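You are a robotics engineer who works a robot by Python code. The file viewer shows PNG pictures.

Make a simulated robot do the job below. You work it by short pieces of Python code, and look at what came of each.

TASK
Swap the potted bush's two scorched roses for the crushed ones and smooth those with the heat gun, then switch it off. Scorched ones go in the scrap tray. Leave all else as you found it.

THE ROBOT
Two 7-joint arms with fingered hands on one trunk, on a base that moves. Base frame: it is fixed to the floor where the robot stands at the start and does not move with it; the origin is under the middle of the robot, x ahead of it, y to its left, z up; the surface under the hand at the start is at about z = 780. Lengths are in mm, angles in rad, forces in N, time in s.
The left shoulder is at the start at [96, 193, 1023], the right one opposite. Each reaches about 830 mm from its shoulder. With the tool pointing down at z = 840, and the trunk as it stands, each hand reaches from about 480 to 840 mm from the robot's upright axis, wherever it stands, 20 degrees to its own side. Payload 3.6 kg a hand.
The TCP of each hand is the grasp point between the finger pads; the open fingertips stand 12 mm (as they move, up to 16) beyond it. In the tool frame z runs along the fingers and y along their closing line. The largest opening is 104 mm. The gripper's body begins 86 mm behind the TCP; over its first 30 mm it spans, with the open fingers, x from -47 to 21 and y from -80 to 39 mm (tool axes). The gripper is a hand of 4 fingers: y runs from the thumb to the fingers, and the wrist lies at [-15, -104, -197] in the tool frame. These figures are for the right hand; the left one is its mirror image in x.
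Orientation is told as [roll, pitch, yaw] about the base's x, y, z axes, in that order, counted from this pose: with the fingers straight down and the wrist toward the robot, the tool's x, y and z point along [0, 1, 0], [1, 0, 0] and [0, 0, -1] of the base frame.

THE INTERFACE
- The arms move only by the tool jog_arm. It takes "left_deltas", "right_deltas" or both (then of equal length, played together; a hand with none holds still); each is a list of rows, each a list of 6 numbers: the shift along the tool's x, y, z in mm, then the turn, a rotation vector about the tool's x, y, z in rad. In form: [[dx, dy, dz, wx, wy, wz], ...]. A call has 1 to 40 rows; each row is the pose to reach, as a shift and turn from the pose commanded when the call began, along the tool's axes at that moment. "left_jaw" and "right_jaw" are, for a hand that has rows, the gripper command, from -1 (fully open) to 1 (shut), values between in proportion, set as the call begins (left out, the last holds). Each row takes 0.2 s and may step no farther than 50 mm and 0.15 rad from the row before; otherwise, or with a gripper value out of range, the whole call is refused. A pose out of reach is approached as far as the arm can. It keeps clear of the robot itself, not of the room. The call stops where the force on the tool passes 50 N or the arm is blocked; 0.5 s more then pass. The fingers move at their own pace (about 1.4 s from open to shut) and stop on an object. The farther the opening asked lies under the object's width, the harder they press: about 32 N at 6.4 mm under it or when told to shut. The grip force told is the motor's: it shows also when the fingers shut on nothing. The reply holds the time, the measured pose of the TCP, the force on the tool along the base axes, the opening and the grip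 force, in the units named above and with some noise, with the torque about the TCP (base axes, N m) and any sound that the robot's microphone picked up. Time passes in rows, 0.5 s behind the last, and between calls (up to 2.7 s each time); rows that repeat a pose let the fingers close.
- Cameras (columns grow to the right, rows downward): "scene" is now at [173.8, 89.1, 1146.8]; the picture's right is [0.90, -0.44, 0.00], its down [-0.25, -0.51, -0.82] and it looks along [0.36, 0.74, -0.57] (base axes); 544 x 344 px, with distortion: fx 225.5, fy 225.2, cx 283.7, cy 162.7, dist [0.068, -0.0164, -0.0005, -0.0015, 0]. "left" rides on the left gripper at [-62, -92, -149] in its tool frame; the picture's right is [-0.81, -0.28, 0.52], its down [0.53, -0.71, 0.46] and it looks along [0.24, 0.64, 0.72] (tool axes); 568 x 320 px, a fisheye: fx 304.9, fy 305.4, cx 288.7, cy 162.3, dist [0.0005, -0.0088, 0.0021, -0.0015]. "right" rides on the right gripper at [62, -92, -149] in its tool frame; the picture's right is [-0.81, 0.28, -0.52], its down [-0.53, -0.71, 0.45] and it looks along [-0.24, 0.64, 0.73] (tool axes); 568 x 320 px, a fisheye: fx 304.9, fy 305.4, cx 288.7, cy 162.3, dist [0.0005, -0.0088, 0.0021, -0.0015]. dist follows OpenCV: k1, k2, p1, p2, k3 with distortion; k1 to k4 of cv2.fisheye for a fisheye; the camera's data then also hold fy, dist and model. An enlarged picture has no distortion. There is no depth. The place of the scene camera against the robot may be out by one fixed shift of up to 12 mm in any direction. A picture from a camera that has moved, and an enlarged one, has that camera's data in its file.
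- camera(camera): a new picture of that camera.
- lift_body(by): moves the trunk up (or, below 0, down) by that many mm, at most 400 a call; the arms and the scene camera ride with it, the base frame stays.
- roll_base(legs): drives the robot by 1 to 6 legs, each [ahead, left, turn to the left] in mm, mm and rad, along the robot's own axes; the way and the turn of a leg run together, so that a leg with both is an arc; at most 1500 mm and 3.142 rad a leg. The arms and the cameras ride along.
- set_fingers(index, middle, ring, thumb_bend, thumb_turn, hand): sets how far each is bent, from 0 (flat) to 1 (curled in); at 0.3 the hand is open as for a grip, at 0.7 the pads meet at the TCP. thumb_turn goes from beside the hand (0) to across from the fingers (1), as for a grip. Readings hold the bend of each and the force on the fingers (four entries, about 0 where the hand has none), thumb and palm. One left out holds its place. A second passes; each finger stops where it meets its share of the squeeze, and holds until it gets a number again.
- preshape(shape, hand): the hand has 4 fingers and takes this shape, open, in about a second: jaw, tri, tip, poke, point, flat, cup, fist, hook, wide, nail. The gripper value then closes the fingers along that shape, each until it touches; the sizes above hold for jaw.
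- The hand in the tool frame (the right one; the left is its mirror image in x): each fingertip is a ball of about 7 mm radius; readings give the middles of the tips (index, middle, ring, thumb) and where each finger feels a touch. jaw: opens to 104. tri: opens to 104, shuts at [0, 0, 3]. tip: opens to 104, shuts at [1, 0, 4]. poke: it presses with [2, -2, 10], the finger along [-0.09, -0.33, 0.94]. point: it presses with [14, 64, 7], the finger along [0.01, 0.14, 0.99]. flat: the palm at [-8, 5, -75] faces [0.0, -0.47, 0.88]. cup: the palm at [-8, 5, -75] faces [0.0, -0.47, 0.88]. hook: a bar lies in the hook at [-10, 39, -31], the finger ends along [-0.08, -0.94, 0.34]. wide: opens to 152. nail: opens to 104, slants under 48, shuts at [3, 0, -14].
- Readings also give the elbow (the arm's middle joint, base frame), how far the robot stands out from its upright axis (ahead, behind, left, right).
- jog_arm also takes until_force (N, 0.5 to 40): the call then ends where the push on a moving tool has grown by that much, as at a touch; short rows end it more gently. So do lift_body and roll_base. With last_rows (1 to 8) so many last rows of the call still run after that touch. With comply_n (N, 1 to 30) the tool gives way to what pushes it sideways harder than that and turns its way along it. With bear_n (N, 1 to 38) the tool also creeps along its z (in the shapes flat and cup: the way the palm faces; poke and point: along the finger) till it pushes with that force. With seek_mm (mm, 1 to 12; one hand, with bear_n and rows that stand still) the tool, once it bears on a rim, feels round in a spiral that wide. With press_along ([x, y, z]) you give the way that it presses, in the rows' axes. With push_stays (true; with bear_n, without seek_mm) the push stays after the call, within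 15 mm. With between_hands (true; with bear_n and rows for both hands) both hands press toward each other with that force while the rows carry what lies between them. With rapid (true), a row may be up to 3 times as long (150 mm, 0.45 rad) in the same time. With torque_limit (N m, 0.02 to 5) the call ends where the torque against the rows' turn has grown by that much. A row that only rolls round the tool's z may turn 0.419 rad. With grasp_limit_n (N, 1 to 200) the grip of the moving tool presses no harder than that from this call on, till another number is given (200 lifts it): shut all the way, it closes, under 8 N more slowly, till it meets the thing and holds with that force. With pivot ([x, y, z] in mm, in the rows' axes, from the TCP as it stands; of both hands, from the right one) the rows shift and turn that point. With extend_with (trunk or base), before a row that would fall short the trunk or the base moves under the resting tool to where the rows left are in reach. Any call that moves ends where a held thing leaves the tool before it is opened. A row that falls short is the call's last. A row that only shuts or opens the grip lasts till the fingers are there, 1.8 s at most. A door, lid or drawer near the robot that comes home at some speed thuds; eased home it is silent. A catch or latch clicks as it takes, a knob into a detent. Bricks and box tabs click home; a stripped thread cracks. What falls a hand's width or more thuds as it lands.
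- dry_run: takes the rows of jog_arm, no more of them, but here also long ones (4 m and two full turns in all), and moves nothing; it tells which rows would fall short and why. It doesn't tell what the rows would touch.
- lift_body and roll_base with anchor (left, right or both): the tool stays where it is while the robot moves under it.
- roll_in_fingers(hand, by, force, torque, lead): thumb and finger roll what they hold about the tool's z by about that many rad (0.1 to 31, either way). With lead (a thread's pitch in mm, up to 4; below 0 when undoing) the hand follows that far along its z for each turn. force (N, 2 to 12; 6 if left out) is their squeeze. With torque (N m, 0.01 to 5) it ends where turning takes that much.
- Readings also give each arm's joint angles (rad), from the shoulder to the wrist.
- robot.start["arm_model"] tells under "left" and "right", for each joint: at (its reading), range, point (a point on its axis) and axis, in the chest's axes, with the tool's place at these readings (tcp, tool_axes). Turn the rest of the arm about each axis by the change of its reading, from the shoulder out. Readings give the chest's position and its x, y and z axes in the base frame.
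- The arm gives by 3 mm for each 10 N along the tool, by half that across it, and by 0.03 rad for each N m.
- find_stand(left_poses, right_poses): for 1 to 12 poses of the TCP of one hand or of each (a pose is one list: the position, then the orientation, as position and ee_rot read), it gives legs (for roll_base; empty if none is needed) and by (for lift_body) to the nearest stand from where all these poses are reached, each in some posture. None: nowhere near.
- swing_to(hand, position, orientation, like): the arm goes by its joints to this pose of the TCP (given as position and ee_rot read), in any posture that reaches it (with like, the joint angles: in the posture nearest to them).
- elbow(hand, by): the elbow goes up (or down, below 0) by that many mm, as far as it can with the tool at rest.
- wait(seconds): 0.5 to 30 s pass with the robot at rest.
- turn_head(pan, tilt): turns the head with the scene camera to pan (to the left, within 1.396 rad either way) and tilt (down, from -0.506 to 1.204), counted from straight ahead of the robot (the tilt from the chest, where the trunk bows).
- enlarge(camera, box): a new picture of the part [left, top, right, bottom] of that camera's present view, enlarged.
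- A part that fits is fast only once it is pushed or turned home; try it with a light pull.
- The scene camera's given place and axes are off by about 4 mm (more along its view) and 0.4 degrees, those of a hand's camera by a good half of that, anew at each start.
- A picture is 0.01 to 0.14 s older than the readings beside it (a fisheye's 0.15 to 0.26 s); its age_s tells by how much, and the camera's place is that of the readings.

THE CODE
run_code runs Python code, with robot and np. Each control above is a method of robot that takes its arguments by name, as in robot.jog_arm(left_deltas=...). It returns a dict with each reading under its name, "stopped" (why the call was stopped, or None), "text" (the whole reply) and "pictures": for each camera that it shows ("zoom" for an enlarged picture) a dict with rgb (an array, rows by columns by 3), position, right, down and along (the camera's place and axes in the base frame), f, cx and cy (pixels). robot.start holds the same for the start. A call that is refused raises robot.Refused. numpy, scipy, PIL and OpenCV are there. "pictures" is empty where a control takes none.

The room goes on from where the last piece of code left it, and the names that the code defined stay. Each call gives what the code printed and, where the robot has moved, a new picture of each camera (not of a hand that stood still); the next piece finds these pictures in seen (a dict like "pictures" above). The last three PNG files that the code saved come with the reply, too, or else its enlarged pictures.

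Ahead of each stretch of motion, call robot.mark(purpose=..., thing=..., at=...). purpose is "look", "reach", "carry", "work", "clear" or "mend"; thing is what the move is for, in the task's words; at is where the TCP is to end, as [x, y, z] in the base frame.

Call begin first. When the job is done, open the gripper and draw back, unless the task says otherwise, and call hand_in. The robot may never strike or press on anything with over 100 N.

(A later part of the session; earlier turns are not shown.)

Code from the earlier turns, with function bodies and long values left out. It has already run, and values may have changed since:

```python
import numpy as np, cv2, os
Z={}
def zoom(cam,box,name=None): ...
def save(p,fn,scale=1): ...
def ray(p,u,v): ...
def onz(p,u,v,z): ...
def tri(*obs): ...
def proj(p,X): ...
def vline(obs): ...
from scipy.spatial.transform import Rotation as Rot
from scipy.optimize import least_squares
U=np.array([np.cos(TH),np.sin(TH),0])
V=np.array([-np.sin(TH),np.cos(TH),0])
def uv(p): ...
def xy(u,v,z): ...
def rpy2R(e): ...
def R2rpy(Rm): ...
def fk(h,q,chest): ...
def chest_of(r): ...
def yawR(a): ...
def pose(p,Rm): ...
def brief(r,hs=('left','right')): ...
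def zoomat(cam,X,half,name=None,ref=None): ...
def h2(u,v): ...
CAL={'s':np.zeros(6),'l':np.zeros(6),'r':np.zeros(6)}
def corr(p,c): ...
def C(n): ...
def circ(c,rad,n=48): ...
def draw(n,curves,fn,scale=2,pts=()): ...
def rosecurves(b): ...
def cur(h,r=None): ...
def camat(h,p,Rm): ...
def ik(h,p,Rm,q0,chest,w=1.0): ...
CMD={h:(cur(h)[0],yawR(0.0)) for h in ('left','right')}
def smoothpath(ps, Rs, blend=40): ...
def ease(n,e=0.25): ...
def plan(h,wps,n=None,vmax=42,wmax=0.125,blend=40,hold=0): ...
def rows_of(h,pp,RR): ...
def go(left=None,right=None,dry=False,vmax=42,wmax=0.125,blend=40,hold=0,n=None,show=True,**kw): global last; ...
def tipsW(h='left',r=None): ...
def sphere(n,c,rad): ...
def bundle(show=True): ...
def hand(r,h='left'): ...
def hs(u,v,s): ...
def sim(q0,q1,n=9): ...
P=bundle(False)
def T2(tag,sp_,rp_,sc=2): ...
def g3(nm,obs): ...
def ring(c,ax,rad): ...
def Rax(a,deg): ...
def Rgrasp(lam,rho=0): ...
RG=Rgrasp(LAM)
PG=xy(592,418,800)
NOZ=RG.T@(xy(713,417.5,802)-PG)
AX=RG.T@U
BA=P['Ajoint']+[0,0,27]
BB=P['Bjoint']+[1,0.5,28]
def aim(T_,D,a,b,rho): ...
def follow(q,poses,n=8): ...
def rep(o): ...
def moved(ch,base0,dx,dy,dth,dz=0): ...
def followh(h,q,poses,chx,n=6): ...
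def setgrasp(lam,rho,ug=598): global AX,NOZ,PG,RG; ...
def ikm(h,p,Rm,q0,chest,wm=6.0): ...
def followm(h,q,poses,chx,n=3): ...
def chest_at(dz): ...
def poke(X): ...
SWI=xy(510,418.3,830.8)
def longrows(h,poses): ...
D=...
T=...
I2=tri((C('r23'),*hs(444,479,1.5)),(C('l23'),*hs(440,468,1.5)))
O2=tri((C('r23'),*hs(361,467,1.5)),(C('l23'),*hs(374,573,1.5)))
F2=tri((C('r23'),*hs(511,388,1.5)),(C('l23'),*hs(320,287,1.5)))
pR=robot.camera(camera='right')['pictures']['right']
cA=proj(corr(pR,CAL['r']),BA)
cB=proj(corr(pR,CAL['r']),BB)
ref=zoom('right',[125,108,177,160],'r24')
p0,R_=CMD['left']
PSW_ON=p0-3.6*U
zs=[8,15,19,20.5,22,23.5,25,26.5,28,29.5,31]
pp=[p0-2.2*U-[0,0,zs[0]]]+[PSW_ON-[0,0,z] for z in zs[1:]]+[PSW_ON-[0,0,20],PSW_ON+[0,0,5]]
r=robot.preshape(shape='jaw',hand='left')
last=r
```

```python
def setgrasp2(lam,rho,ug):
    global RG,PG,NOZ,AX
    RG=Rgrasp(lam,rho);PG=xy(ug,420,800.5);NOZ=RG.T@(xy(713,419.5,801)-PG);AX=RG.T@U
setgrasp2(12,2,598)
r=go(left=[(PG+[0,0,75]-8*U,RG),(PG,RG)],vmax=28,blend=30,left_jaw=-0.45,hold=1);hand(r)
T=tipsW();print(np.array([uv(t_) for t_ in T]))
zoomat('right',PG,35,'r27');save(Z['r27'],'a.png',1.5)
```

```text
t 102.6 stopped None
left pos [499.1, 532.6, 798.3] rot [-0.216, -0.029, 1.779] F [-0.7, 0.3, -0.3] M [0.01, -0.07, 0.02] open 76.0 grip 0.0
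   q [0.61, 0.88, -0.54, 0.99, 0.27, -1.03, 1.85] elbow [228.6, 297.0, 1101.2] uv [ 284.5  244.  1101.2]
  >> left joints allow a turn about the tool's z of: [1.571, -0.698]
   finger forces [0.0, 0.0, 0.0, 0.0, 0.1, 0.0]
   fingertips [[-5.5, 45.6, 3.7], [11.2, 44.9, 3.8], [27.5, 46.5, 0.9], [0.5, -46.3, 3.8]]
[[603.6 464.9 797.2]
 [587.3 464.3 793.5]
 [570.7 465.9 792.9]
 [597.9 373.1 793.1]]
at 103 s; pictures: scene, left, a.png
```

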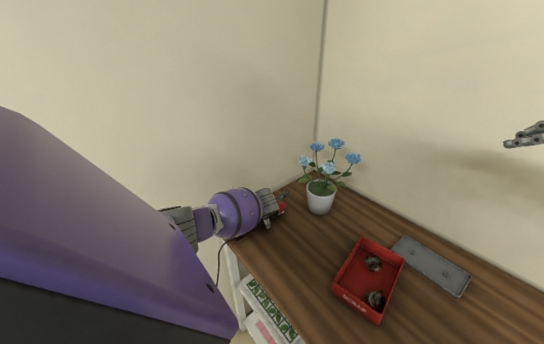

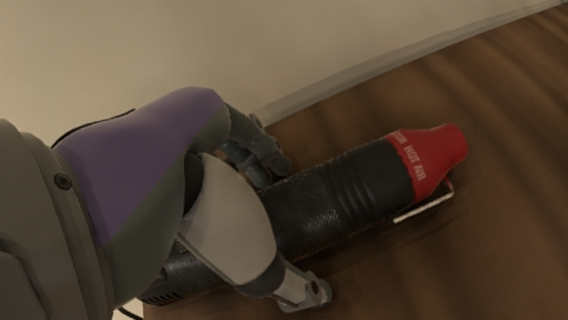

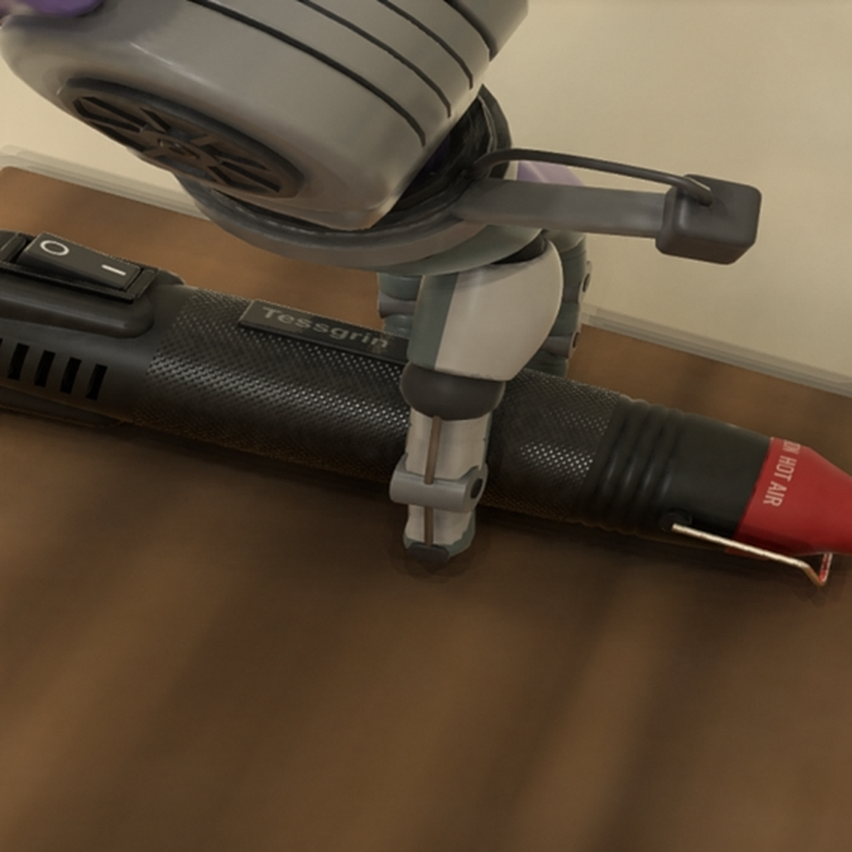

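```python
r=go(left=[(PG,RG)],n=2,left_jaw=1.0,grasp_limit_n=32);hand(r)
GRIP0=cur('left')
zoom('left',[330,90,490,250],'l28')
robot.mark(purpose='carry',thing='heat gun',at=aim(BA,170,-12,52,60)[0].round(1).tolist())
r=go(left=[(PG+[0,0,60],RG)],vmax=18,hold=2);hand(r)
zoom('left',[330,90,490,250],'l29')
save(np.hstack([Z['l28']['rgb'],Z['l29']['rgb']]),'b.png')
zoomat('right',PG+[0,0,60],50,'r29');save(Z['r29'],'a.png',1.5)
```

```text
t 104.7 stopped None
left pos [498.6, 531.8, 798.6] rot [-0.216, -0.031, 1.779] F [-0.5, 0.5, -0.1] M [0.03, 0.01, -0.02] open 33.3 grip 31.8
   q [0.61, 0.87, -0.55, 0.99, 0.27, -1.03, 1.85] elbow [228.6, 297.0, 1101.2] uv [ 284.5  244.  1101.2]
  >> left joints allow a turn about the tool's z of: [1.571, -0.698]
   mean force [0.04, 0.28, -0.04]
   finger forces [18.3, 9.2, 4.2, 0.0, 31.7, 0.0]
   fingertips [[-5.2, 24.5, 4.0], [11.5, 22.7, 2.9], [28.3, 23.1, -0.8], [-1.0, -29.2, 2.9]]
   touch [[-5.9, 20.2, 3.3], [11.1, 19.4, 1.7], [26.6, 17.3, -0.3], [-1.5, -24.5, 1.2]]
t 106.7 stopped None
left pos [499.9, 533.4, 861.1] rot [-0.21, -0.031, 1.778] F [0.3, 0.3, -2.2] M [0.03, -0.11, 0.03] open 31.4 grip 32.0
   q [0.59, 1.01, -0.52, 1.22, 0.37, -1.18, 1.84] elbow [206.0, 319.9, 1131.3] uv [ 267.1  271.  1131.3]
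  >> left joints allow a turn about the tool's z of: [1.222, -0.873]
   mean force [-0.22, -0.02, -2.8]
   finger forces [17.1, 9.4, 6.0, 0.1, 32.3, 0.1]
   fingertips [[-4.2, 24.4, 3.9], [11.8, 23.6, 4.0], [28.6, 22.8, 1.5], [-0.3, -28.9, 2.5]]
   touch [[-4.7, 20.1, 2.8], [11.0, 19.1, 3.6], [26.7, 18.8, -0.1], [0.5, -24.6, 2.3]]
at 107 s; pictures: scene, left, b.png, a.png
```

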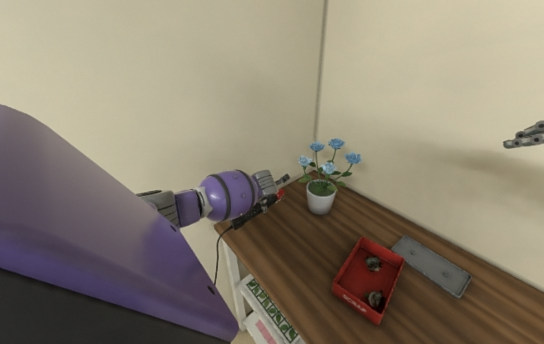

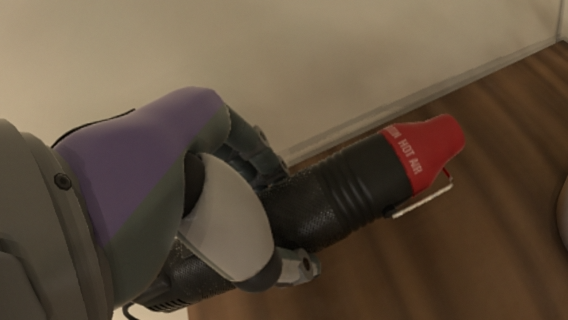

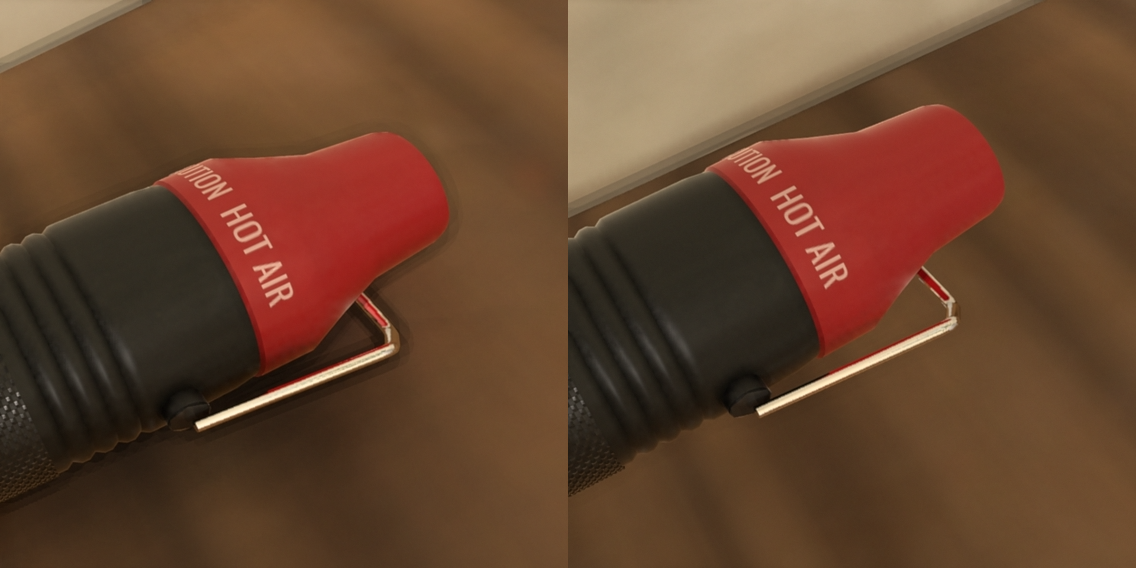

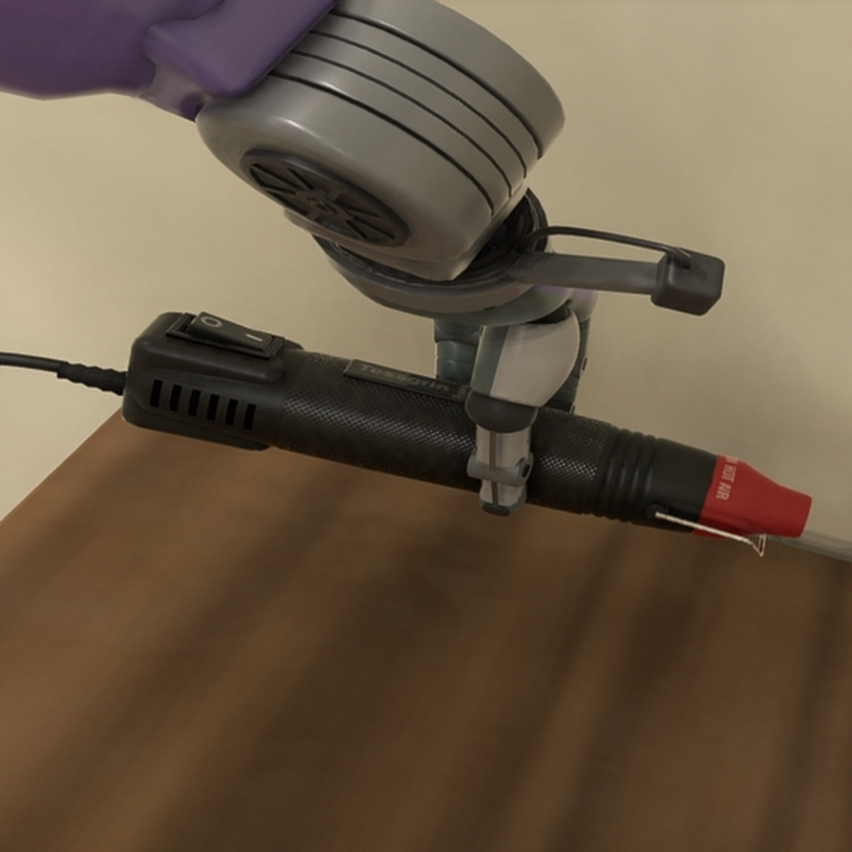

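```python
SN=[]
def snap(tag=''):
    r_=robot.enlarge(camera='right',box=[125,108,177,160]);p=r_['pictures']['zoom'];q=corr(p,CAL['r'])
    im=np.asarray(p['rgb']).astype(np.uint8);out=[]
    for X in (BA,BB):
        c=proj(q,X);out.append(cv2.getRectSubPix(im,(270,220),(float(c[0]),float(c[1]))))
    st=[]
    for cr in out:
        m=np.zeros(cr.shape[:2],np.uint8);cv2.ellipse(m,(135,112),(62,40),25,0,360,1,-1)
        px=cr[m>0].astype(float);wall=im[5:40,5:200].reshape(-1,3).mean(0)
        st.append(np.r_[px.mean(0)/wall*100,(px[:,0]>px[:,2]+8).mean()*100])
    SN.append(dict(t=last['time_s'],tag=tag,A=out[0],B=out[1],st=st,im=im))
    print('t',last['time_s'],tag,'A',st[0],'B',st[1]);return st
def sheet(idx,key,fn,cols=4,scale=1.3):
    ims=[]
    for i in idx:
        s_=SN[i];a=cv2.resize(s_[key],None,fx=scale,fy=scale,interpolation=cv2.INTER_CUBIC)
        cv2.putText(a,f"{s_['t']} {s_['tag']}",(4,16),cv2.FONT_HERSHEY_SIMPLEX,0.5,(0,0,0),1,cv2.LINE_AA);ims.append(a)
    while len(ims)%cols: ims.append(np.zeros_like(ims[0]))
    save(np.vstack([np.hstack(ims[i:i+cols]) for i in range(0,len(ims),cols)]),fn)
def dwell(s_,tag):
    global last
    last=robot.wait(seconds=s_)
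    for ln in last['text'].split('\n'):
        if 'heard' in ln: print(ln)
    return snap(tag)
snap('before')
AIM=(-12,52,60)
mid1=(xy(560,415,940),aim(BA,170,-4,14,15)[1]);mid2=(xy(555,420,1090),aim(BA,170,-9,42,42)[1])
wp=[mid1,mid2,aim(BA,170,*AIM)]
d=go(left=wp,dry=True,vmax=35,wmax=0.11)
if 'every row is in reach' in d['text']:
    r=go(left=wp,vmax=35,wmax=0.11,hold=1);hand(r)
    robot.mark(purpose='work',thing='first crushed rose',at=aim(BA,170,*AIM)[0].round(1).tolist())
    snap('A170')
    for i in range(2): dwell(1.0,'A170')
    sheet(range(len(SN)),'A','a.png')
    zoom('right',[70,0,200,170],'r30');zoom('left',[330,90,490,250],'l30')
    p_,R_=cur('left');nz=p_+R_@NOZ;ax=R_@AX
    draw('r30',[np.array([nz-ax*230,nz+ax*200]),ring(nz,ax,10)],'b.png',2,pts=[BA]);save(np.hstack([Z['l29']['rgb'],Z['l30']['rgb']]),'c.png')
```

```text
t 106.7 before A [ 62.7  80.7 100.8   0. ] B [ 68.8  85.5 105.8   0. ]
18 rows; every row is in reach
left fingertips at the last pose, as now bent (base frame): [[531.0, 545.0, 1223.0], [520.0, 547.0, 1234.0], [510.0, 548.0, 1246.0], [492.0, 520.0, 1197.0]]
t 111.2 stopped None
left pos [513.2, 530.7, 1214.1] rot [1.005, -0.579, 0.596] F [-0.9, -0.5, -2.4] M [-0.03, -0.15, -0.01] open 31.5 grip 32.4
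   q [0.98, 1.33, -0.73, 1.88, -0.13, -1.6, 0.7] elbow [191.9, 358.0, 1234.0] uv [ 261.1  311.2 1234. ]
  >> left joints allow a turn about the tool's z of: [3.84, -2.793]
   finger forces [17.0, 8.7, 4.8, 0.0, 32.1, 0.0]
   fingertips [[-3.5, 22.4, 3.6], [11.8, 23.6, 4.0], [28.6, 22.8, 1.5], [0.4, -29.2, 3.1]]
   touch [[-5.0, 21.0, 3.1], [10.3, 18.6, 3.3], [27.0, 18.5, 0.0], [1.9, -24.4, 1.8]]
t 111.2 A170 A [ 62.6  81.1 102.8   0. ] B [ 72.7  91.1 115.5   0. ]
t 112.2 A170 A [ 62.3  81.  102.9   0. ] B [ 72.5  91.1 115.6   0. ]
t 113.2 A170 A [ 62.5  81.1 102.8   0. ] B [ 72.7  91.2 115.6   0. ]
at 114 s; pictures: scene, left, a.png, b.png, c.png
```

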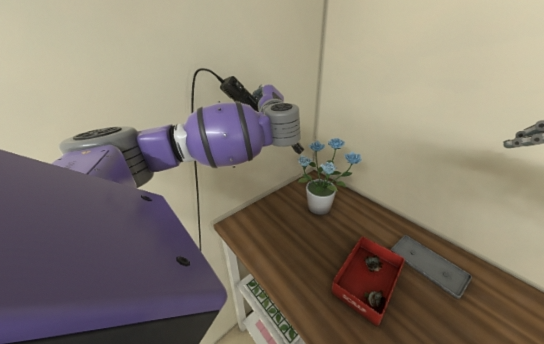

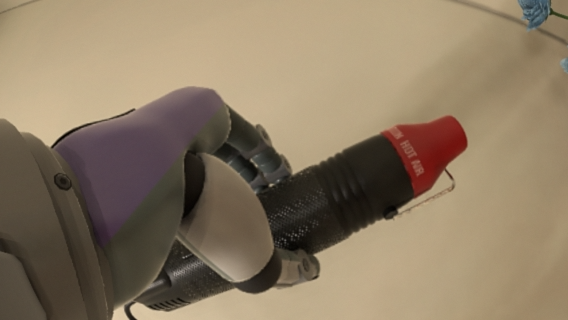

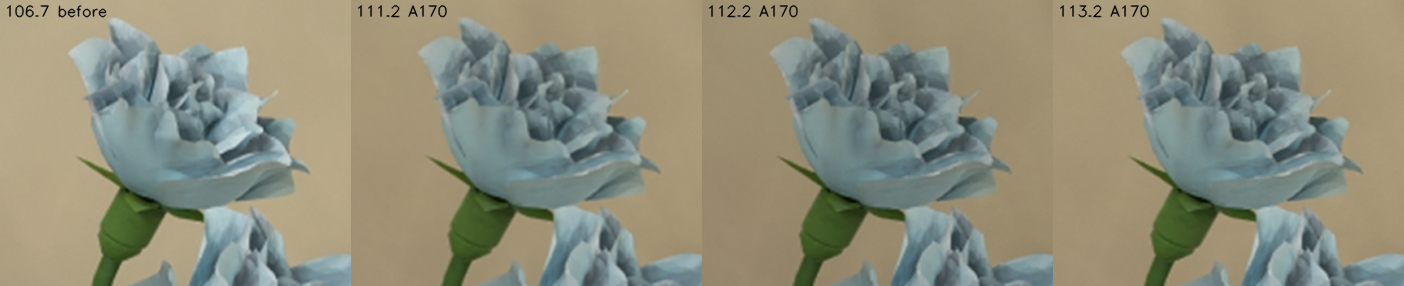

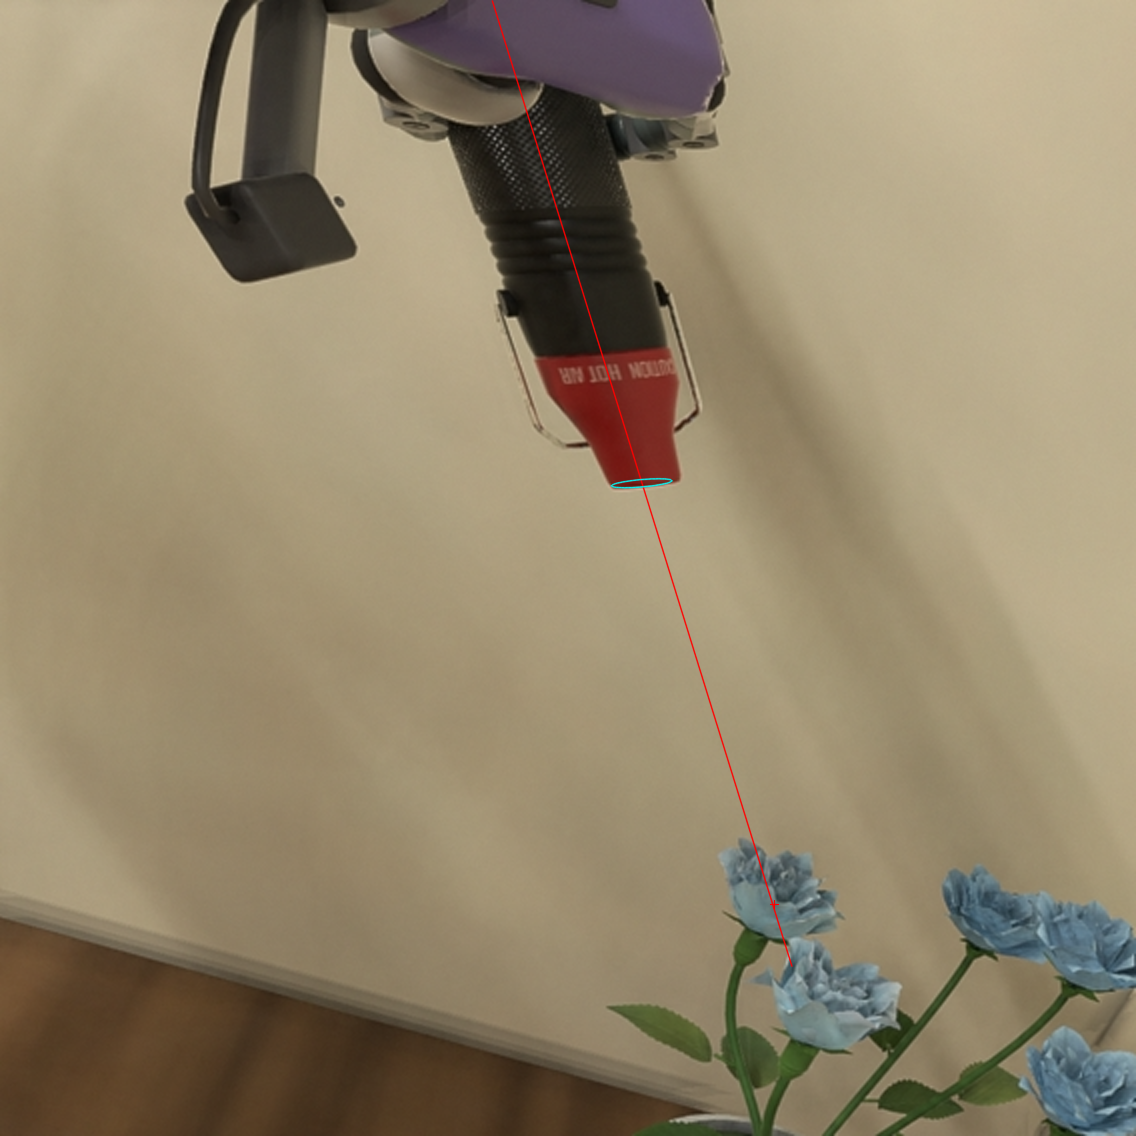

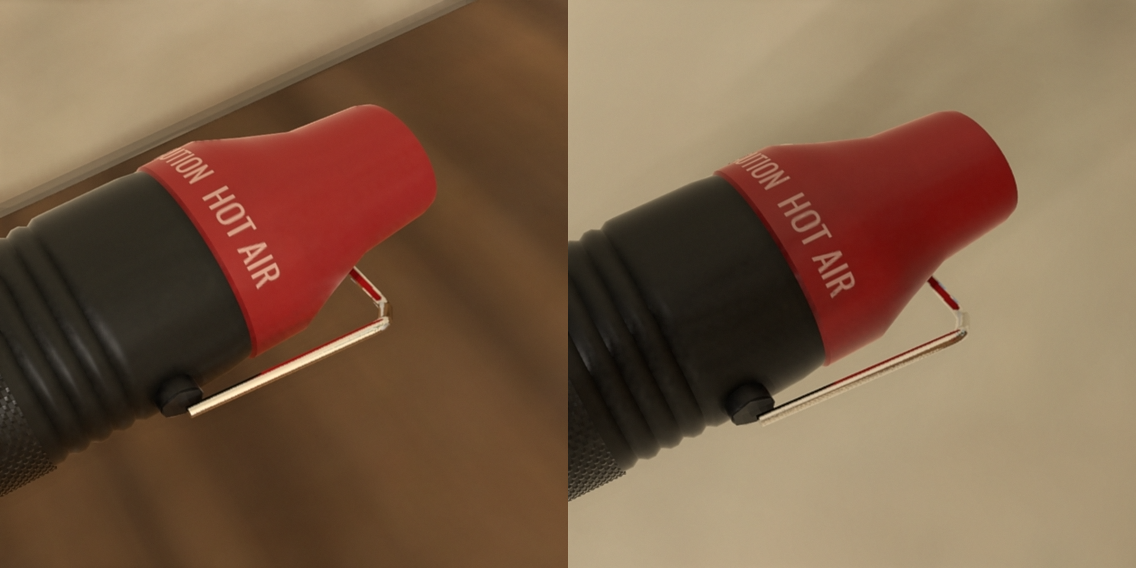

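```python
p_,R_=cur('left')
nz,e=tri((C('r30'),*h2(646,485)),(C('l30'),405,163));print('nozzle in tool',R_.T@(nz-p_),e,'was',NOZ)
gc=np.array([3,-2.3,2.0])
NOZ=R_.T@(nz-p_);AX0=AX.copy();AX=(NOZ-gc)/np.linalg.norm(NOZ-gc);print(np.round(AX,3).tolist(),np.round(AX0,3).tolist())
def change(i,j,key):
    a=cv2.cvtColor(SN[i][key],cv2.COLOR_RGB2GRAY).astype(np.float32);b=cv2.cvtColor(SN[j][key],cv2.COLOR_RGB2GRAY).astype(np.float32)
    hp=lambda x: cv2.GaussianBlur(x,(0,0),1.2)-cv2.GaussianBlur(x,(0,0),6)
    a,b=hp(np.log(a+5)),hp(np.log(b+5))
    t_=a[30:150,55:215];m=cv2.matchTemplate(b[18:162,43:227],t_,cv2.TM_CCOEFF_NORMED)
    return float(m.max())
def rb(i,k): s_=SN[i]['st'][k];return s_[0]/s_[2]
print([round(change(1,j,'A'),3) for j in range(len(SN))])
assert np.degrees(np.arccos(AX@AX0))<6
i0=len(SN)-1;stop=False
for D in (140,118,100):
    r=go(left=[aim(BA,D,*AIM)],vmax=14,show=False);snap(f'A{D}')
    for k in range(4):
        c_=change(i0,len(SN)-1,'A');print('   corr',round(c_,3),'rb',round(rb(-1,0),3))
        if c_<0.93 or abs(rb(-1,0)-rb(i0,0))>0.02 or SN[-1]['st'][0][3]>1: stop=True;break
        if k<3: dwell(1.0,f'A{D}')
    if stop: break
sheet(range(max(i0,len(SN)-12),len(SN)),'A','a.png');print('D',D,stop)
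```

```text
nozzle in tool [-114.3   -2.3    9.5] [0.5, 0.5] was [-112.6   -0.5   23.4]
[-0.998, 0.0, 0.064] [-0.978, 0.0, 0.208]
[0.912, 1.0, 0.99, 0.989]
Traceback (most recent call last):
  File "code62", line 14, in <module>
    assert np.degrees(np.arccos(AX@AX0))<6
           ^^^^^^^^^^^^^^^^^^^^^^^^^^^^^^^
AssertionError
at 114 s; pictures: none, as the robot has not moved
```

```python
pg,Rg_=GRIP0;p_,R_=cur('left')
c28,c30,cr30=C('l28'),C('l30'),C('r30')
sR=onz(c28,197,428,800.3);sF=onz(c28,393,348,794.8);print(uv(sR),uv(sF))
def oncyl(p,u_,v_,rad):
    o,d=ray(p,u_,v_);o=uv(o)-[0,420,800.8];d=np.array([d@U,d@V,d[2]])
    a=d[1]**2+d[2]**2;b=2*(o[1]*d[1]+o[2]*d[2]);c_=o[1]**2+o[2]**2-rad**2
    s_=(-b-np.sqrt(b*b-4*a*c_))/(2*a);x=o+s_*d+[0,420,800.8];return xy(*x)
lH=oncyl(c28,232,208,20);lR=oncyl(c28,279,299,20);print(uv(lH),uv(lR))
mir=lambda X: xy(uv(X)[0],840-uv(X)[1],X[2])
noz0=xy(713,420,801)
obs=[(sR,c30,(194,423),.3),(sF,c30,(396,335),.3),(lH,c30,(223,199),.3),(lR,c30,(274,289),.3),(noz0,cr30,h2(646,485),1.5),(sR,cr30,h2(498,295),2),(sF,cr30,h2(537,428),2),(mir(sF),cr30,h2(701,410),2)]
def gunT(x,X): 
    Xt=Rg_.T@(X-pg);return Rot.from_rotvec(x[3:]/1000).apply(Xt)+x[:3]
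def res(x):
    o=[x/np.r_[1.5,1.5,1.5,60,100,40]]
    for X,cam,px,s_ in obs:
        Xw=p_+R_@gunT(x,X);o.append((proj(cam,Xw)-px)/cam['f']*np.linalg.norm(Xw-cam['position'])/s_)
    return np.concatenate(o)
f_=least_squares(res,np.zeros(6));print(f_.x,f_.fun)
NOZ=gunT(f_.x,noz0);AX=gunT(f_.x,noz0)-gunT(f_.x,noz0-U);print(NOZ,np.round(AX,3).tolist(),np.degrees(np.arccos(AX@AX0)))
GX=f_.x.copy()
```

```text
[652.9 391.2 800.3] [692.9 392.7 794.8]
[676.5 418.9 820.8] [676.1 402.8 811.1]
[  0.5  -1.4  -1.1  18.7 -55.1  -3.5] [ 0.3 -0.9 -0.7  0.3 -0.6 -0.1 -0.4  0.3  0.2  0.9 -0.3 -0.6 -0.4  0.3
  1.2  0.2 -0.   2.2  1.3  1.2  0.4  1.8]
[-114.6   -0.1   15.2] [-0.987, -0.002, 0.16] 2.79304861523114
at 114 s; pictures: none, as the robot has not moved
```

```python
i0=len(SN)-1;stop=False
for D in (140,118,100):
    r=go(left=[aim(BA,D,*AIM)],vmax=14,show=False);snap(f'A{D}')
    for k in range(4):
        c_=change(i0,len(SN)-1,'A');print('   corr',round(c_,3),'rb',round(rb(-1,0),3))
        if c_<0.9 or abs(rb(-1,0)-rb(i0,0))>0.02 or SN[-1]['st'][0][3]>1: stop=True;break
        if k<3: dwell(1.0,f'A{D}')
    if stop: break
sheet(range(max(i0,len(SN)-12),len(SN)),'A','a.png');print('D',D,stop)
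```

```text
t 114.7 A140 A [ 61.5  79.6 100.7   0. ] B [ 72.7  91.2 115.7   0. ]
   corr 0.981 rb 0.61
t 115.8 A140 A [ 61.6  79.7 100.8   0. ] B [ 72.7  91.2 115.6   0. ]
   corr 0.995 rb 0.611
t 116.8 A140 A [ 61.4  79.6 100.8   0. ] B [ 72.6  91.1 115.7   0. ]
   corr 0.992 rb 0.609
t 117.8 A140 A [ 61.5  79.6 100.8   0. ] B [ 72.7  91.1 115.7   0. ]
   corr 0.978 rb 0.61
t 118.7 A118 A [61.2 79.2 99.9  0. ] B [ 71.2  89.2 112.7   0. ]
   corr 0.947 rb 0.613
t 119.7 A118 A [60.7 78.5 99.1  0. ] B [ 71.   89.  112.5   0. ]
   corr 0.929 rb 0.612
t 120.7 A118 A [60.8 78.6 99.3  0. ] B [ 71.1  89.1 112.5   0. ]
   corr 0.91 rb 0.612
t 121.7 A118 A [61.  78.7 99.3  0. ] B [ 71.3  89.1 112.4   0. ]
   corr 0.892 rb 0.615
D 118 True
at 122 s; pictures: scene, left, a.png
```

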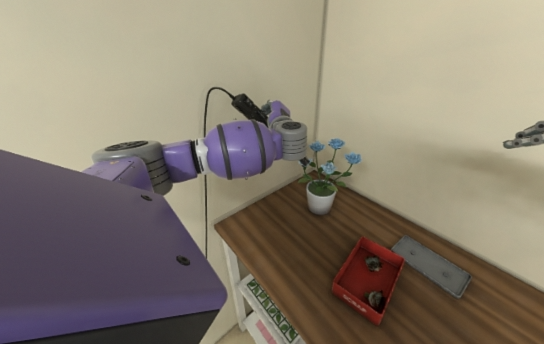

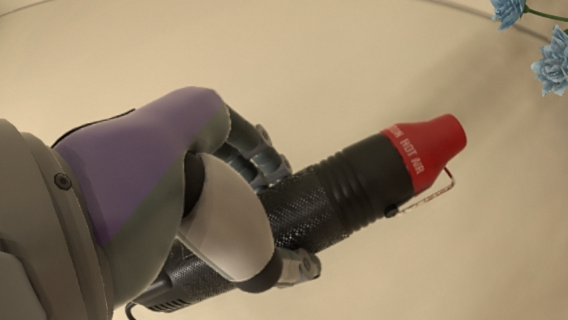

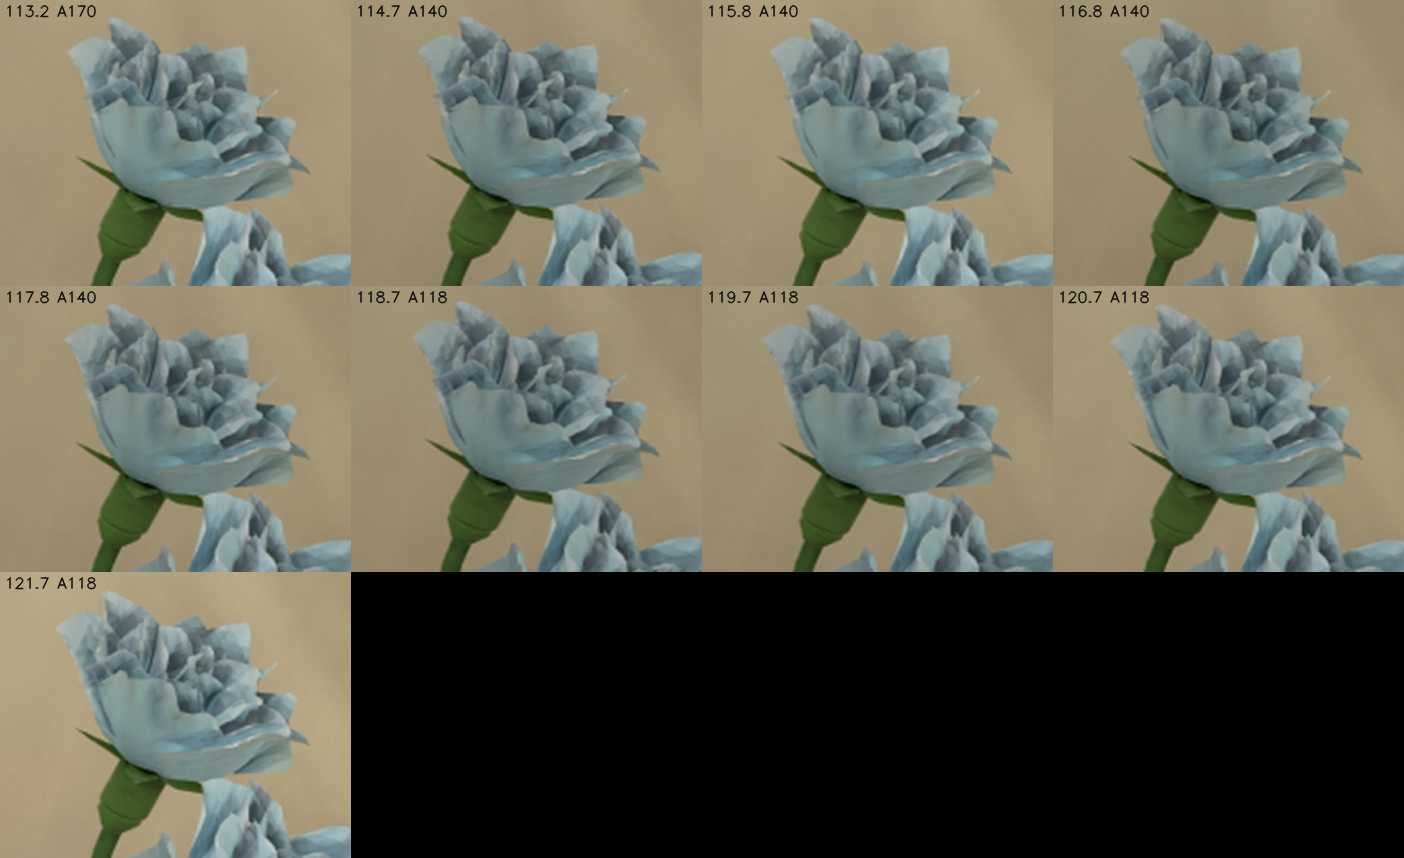

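```python
def aligned(i,j,key):
    a,b=SN[i][key],SN[j][key]
    g=lambda x: cv2.cvtColor(x,cv2.COLOR_RGB2GRAY).astype(np.float32)
    m=np.zeros(a.shape[:2],np.uint8);m[150:220,50:125]=1
    Wm=np.eye(2,3,dtype=np.float32)
    try: _,Wm=cv2.findTransformECC(g(a),g(b),Wm,cv2.MOTION_TRANSLATION,(3,50,1e-4),m,3)
    except cv2.error: pass
    return a,cv2.warpAffine(b,Wm,(a.shape[1],a.shape[0]),flags=cv2.INTER_LINEAR+cv2.WARP_INVERSE_MAP,borderMode=cv2.BORDER_REPLICATE)
def cmp(i,j,key,fn):
    a,b=aligned(i,j,key);g=lambda x: cv2.cvtColor(x,cv2.COLOR_RGB2GRAY).astype(np.float32)
    fl=cv2.calcOpticalFlowFarneback(g(a),g(b)*g(a).mean()/g(b).mean(),None,0.5,3,13,5,5,1.1,0)
    up=lambda x: cv2.resize(x,None,fx=2.4,fy=2.4,interpolation=cv2.INTER_CUBIC)
    A_,B_=up(a),up(b);F_=A_.copy()
    for y in range(15,170,9):
        for x in range(35,245,9):
            cv2.arrowedLine(F_,(int(x*2.4),int(y*2.4)),(int((x+2*fl[y,x,0])*2.4),int((y+2*fl[y,x,1])*2.4)),(255,0,0),1,cv2.LINE_AA,tipLength=0.2)
    save(np.hstack([A_,B_,F_]),fn)
cmp(i0,len(SN)-1,'A','a.png')
zoom('left',[500,30,568,110],'l31');save(Z['l31'],'b.png',1.3)
```

```text
at 122 s; pictures: a.png, b.png
```

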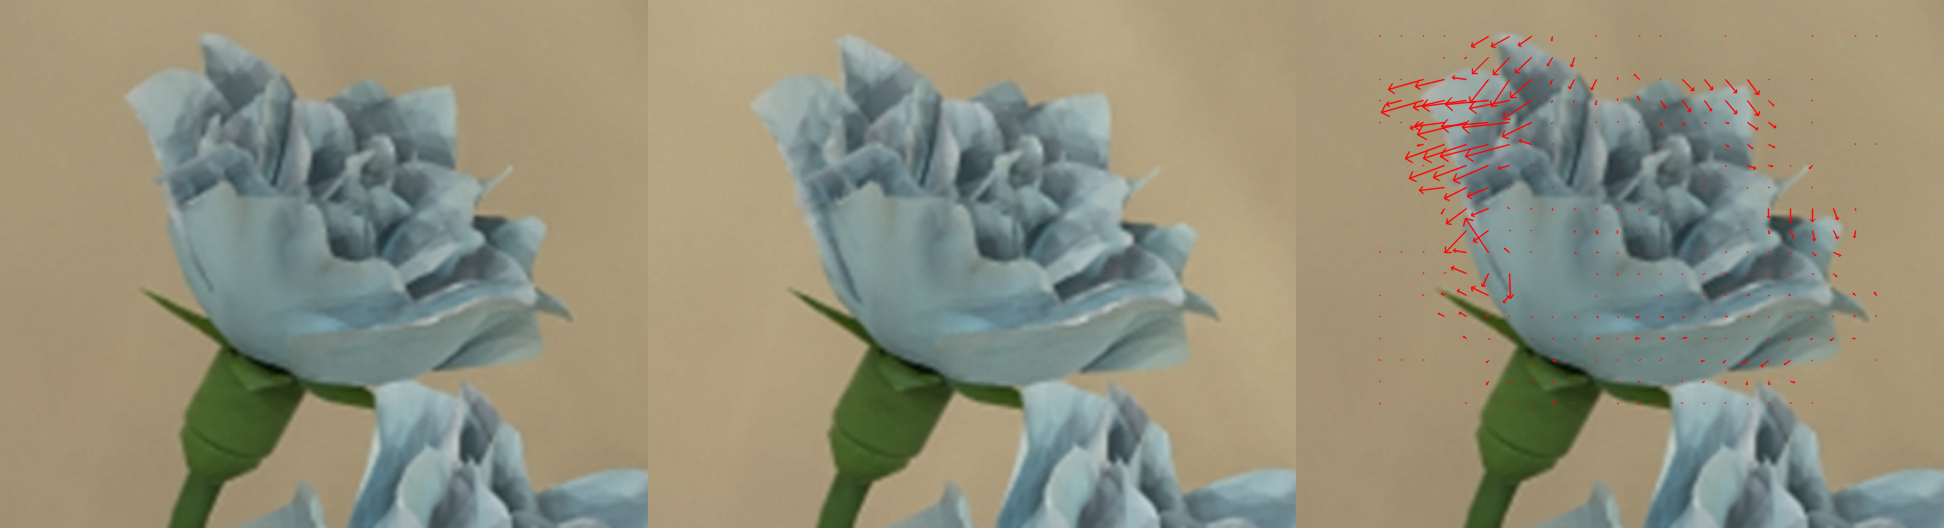

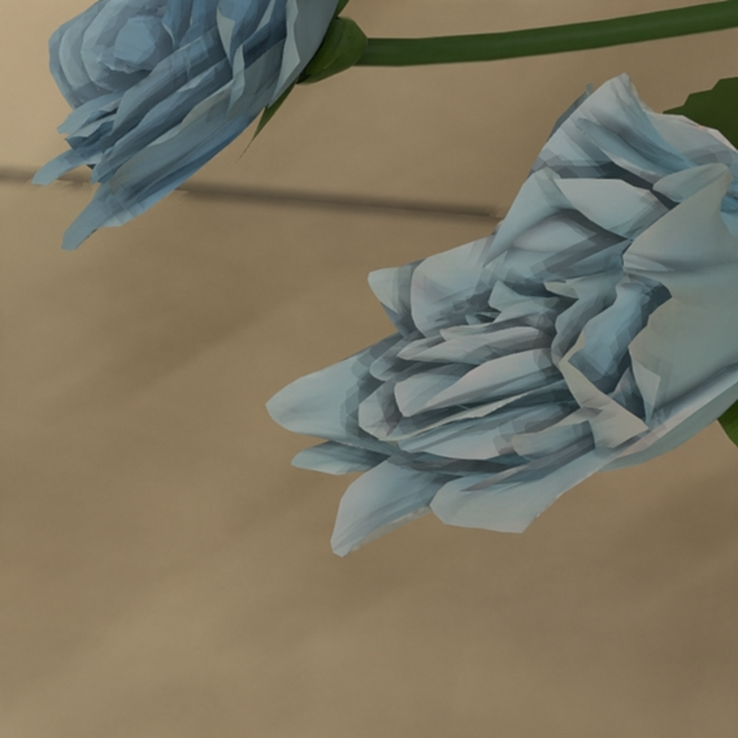

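```python
AIM=(-12,64,62)
TA=P['Ajoint']+[0,0,34];TB=P['Bjoint']+[1,0.5,35]
def ringpt(T_,ang,rad): return T_+rad*(np.cos(ang)*U+np.sin(ang)*V)
def arc(T_,D,rad,a0,a1,n,lead=None):
    global last
    pp=[];RR=[]
    if lead:
        pp,RR=plan('left',lead+[aim(ringpt(T_,a0,rad),D,*AIM)],None,16,0.07)
    for a in np.linspace(a0,a1,n+1)[1:]:
        p1,R1=aim(ringpt(T_,a,rad),D,*AIM);pp.append(p1);RR.append(R1)
    r=robot.jog_arm(left_deltas=rows_of('left',pp,RR));last=r
    if r['stopped'] or 'out of reach' in r['text']: print(r['text'])
    for ln in r['text'].split('\n'):
        if 'heard' in ln: print(ln)
    CMD['left']=(pp[-1],RR[-1]);return r
chain=[aim(ringpt(T_,a,15),D,*AIM) for T_ in (TA,TB) for D in (100,85) for a in (0,1.6,3.1,4.7)]
d=robot.dry_run(left_deltas=longrows('left',chain));print(d['text'])
assert 'every row is in reach' in d['text']
robot.mark(purpose='work',thing='first crushed rose',at=aim(TA,100,*AIM)[0].round(1).tolist())
i1=len(SN)-1
ang=-np.pi*0.75
r=go(left=[aim(ringpt(TA,ang,15),100,*AIM)],vmax=16,wmax=0.07);snap('ring')
for k in range(4):
    arc(TA,100,15,ang,ang+np.pi/2,8);ang+=np.pi/2;st=snap(f'ring{int(np.degrees(ang))%360}')
    if st[0][3]>1: break
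sheet(range(i1,len(SN)),'A','a.png',cols=3,scale=1.7);cmp(i1,len(SN)-1,'A','b.png')
```

```text
every row is in reach
left fingertips at the last pose, as now bent (base frame): [[648.0, 441.0, 1193.0], [639.0, 444.0, 1207.0], [632.0, 443.0, 1222.0], [603.0, 418.0, 1178.0]]
t 122.9 stopped None
left pos [582.6, 528.8, 1187.9] rot [1.15, -0.411, 0.496] F [0.6, 0.2, -3.3] M [-0.02, -0.04, -0.04] open 30.5 grip 32.6
   q [1.13, 1.08, -0.84, 1.6, -0.22, -1.52, 0.44] elbow [260.9, 340.6, 1205.6] uv [ 325.1  280.  1205.6]
  >> left joints allow a turn about the tool's z of: [2.094, -1.571]
t 122.9 ring A [58.5 75.5 94.7  0. ] B [ 67.9  84.8 106.4   0. ]
t 124.8 ring315 A [59.1 76.2 95.4  0. ] B [ 68.8  85.8 107.4   0. ]
t 126.7 ring45 A [59.3 76.3 95.4  0. ] B [ 69.9  87.1 109.1   0. ]
t 128.7 ring135 A [59.5 77.  96.8  0. ] B [ 70.2  87.6 110.4   0. ]
t 130.7 ring225 A [58.8 75.8 94.8  0. ] B [ 68.4  85.3 106.8   0. ]
at 131 s; pictures: scene, left, a.png, b.png
```

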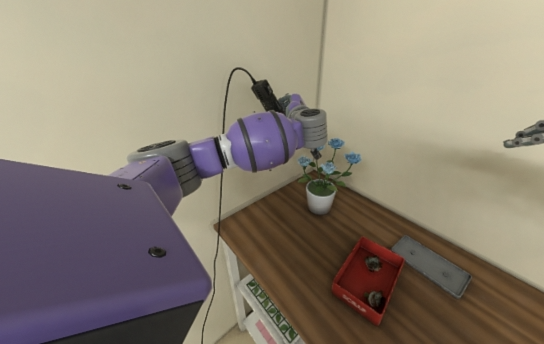

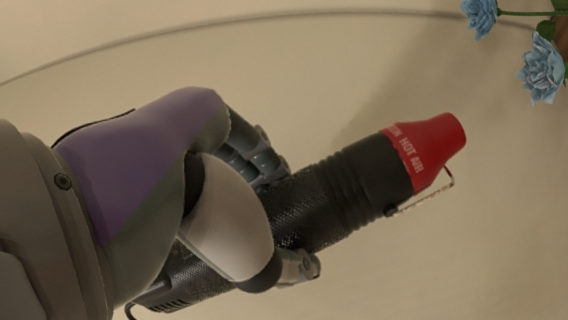

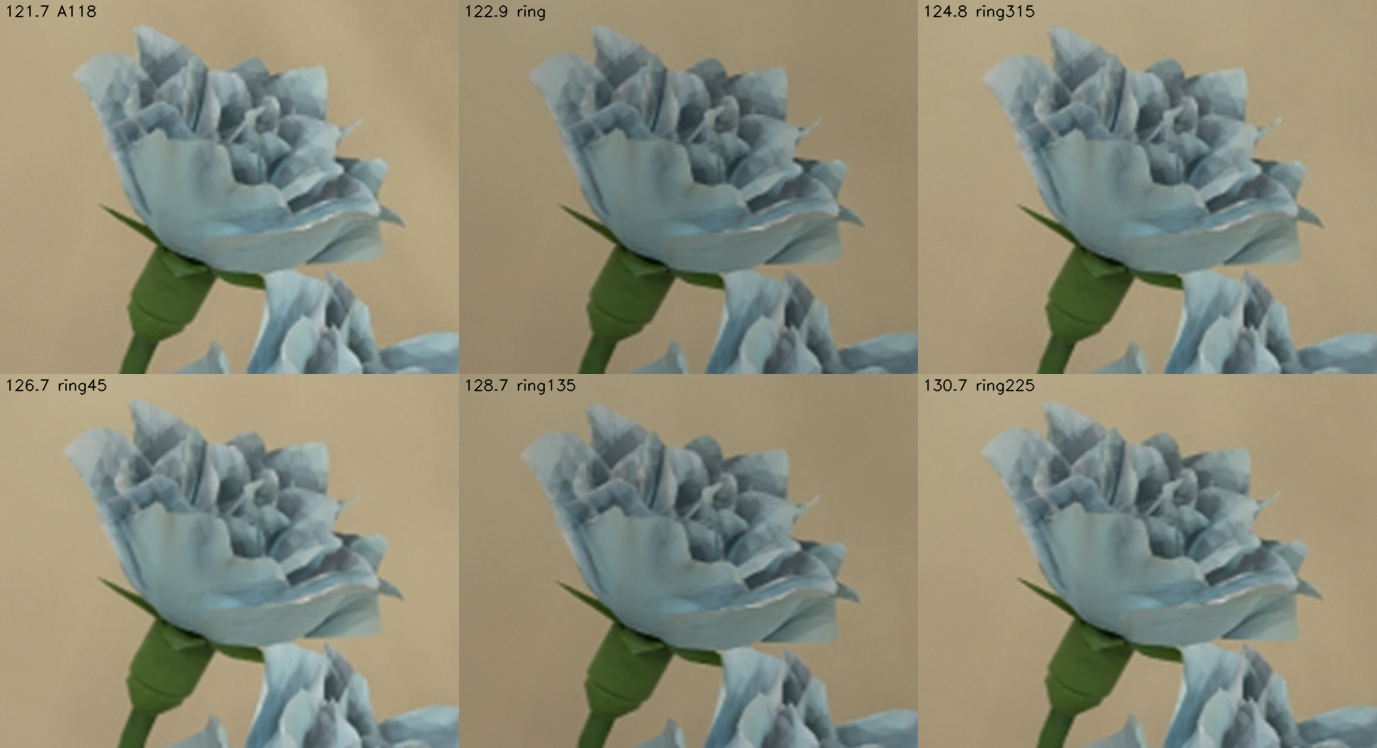

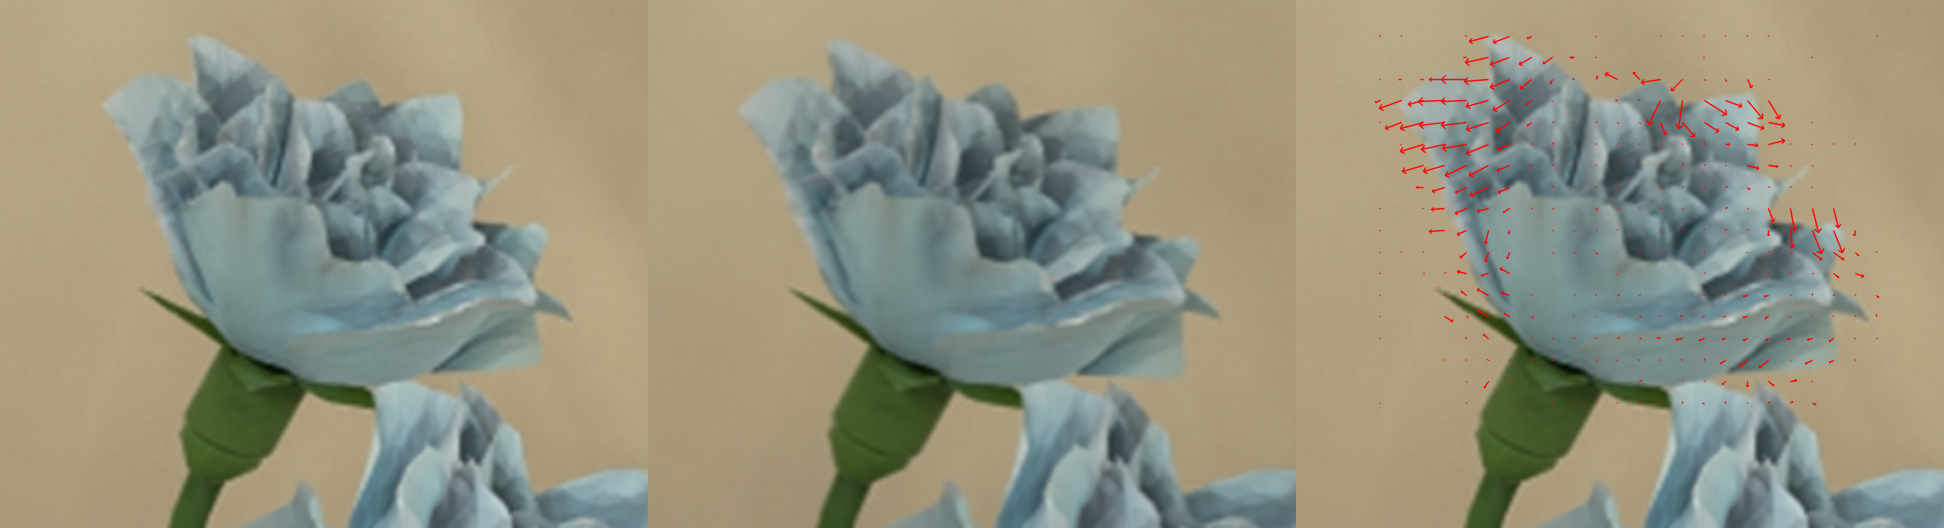

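```python
def bluemask(im):
    f=cv2.GaussianBlur(im.astype(np.float32),(0,0),0.8);return (f[...,2]/(f[...,0]+1)>0.92)&(f[...,2]/(f[...,1]+1)>0.85)
def track(j,key='A',ref=1):
    a,b=aligned(ref,j,key);b4=cv2.resize(b,None,fx=4,fy=4,interpolation=cv2.INTER_CUBIC);m=bluemask(b4)
    m=cv2.morphologyEx(m.astype(np.uint8),cv2.MORPH_OPEN,np.ones((5,5),np.uint8))>0
    ys,xs=np.nonzero(m);xs=xs/4;ys=ys/4;out=[]
    for (x0,x1,y0,y1),d in [((10,80,20,90),(-1,0)),((65,110,5,40),(-0.5,-1)),((165,215,25,62),(1,-0.6)),((205,250,80,112),(0.5,-1)),((190,250,137,165),(0.7,0.7))]:
        s_=(xs>x0)&(xs<x1)&(ys>y0)&(ys<y1);k=np.argmax(xs[s_]*d[0]+ys[s_]*d[1]);out+= [xs[s_][k],ys[s_][k]]
    return np.array(out)
for j in range(len(SN)): print(SN[j]['t'],SN[j]['tag'],track(j))
zoom('left',[498,20,568,115],'l32');save(Z['l32'],'b.png',1.6)
zoomat('scene',[720,480,1000],36,'s32');save(Z['s32'],'c.png',2)
```

```text
106.7 before [ 52.8  39.8  85.5  13.8 187.5  36.5 223.   90.5 223.8 146.8]
111.2 A170 [ 53.   40.   84.5  14.5 187.5  37.2 222.8  90.5 224.  146.8]
112.2 A170 [ 53.2  39.5  84.5  14.5 187.   36.5 223.   90.5 223.8 146.5]
113.2 A170 [ 53.   39.8  84.2  14.5 187.2  36.8 222.2  90.2 223.8 146.5]
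114.7 A140 [ 53.2  39.8  85.   14.2 188.   37.8 223.   90.5 224.2 146.2]
115.8 A140 [ 53.2  40.   84.5  14.5 188.   38.  222.8  90.5 224.  146.8]
116.8 A140 [ 53.   39.5  84.   14.5 188.   37.8 223.   90.8 224.  146.8]
117.8 A140 [ 51.2  40.2  83.8  14.5 188.5  38.5 223.2  91.2 224.2 146.8]
118.7 A118 [ 49.5  41.   82.5  14.8 188.8  39.  222.8  91.5 223.8 147.8]
119.7 A118 [ 48.   41.8  82.5  14.8 188.8  38.5 223.2  92.2 224.  148.2]
120.7 A118 [ 46.   42.   81.   15.5 189.2  39.  223.5  92.8 223.8 149. ]
121.7 A118 [ 44.   42.8  80.2  15.8 190.   40.2 224.   93.5 223.8 149.2]
122.9 ring [ 41.5  44.   79.2  15.8 190.2  40.5 224.2  94.5 223.2 150.2]
124.8 ring315 [ 39.2  45.   78.8  16.  191.   41.5 224.   94.8 223.2 150.5]
126.7 ring45 [ 39.   45.   78.5  16.2 191.5  42.2 224.   95.2 223.  151.2]
128.7 ring135 [ 39.5  45.2  77.8  16.5 192.5  43.8 225.5  97.8 223.  152.5]
130.7 ring225 [ 38.5  45.2  75.8  17.2 193.2  45.2 224.8  99.  222.2 154. ]
at 131 s; pictures: b.png, c.png
```

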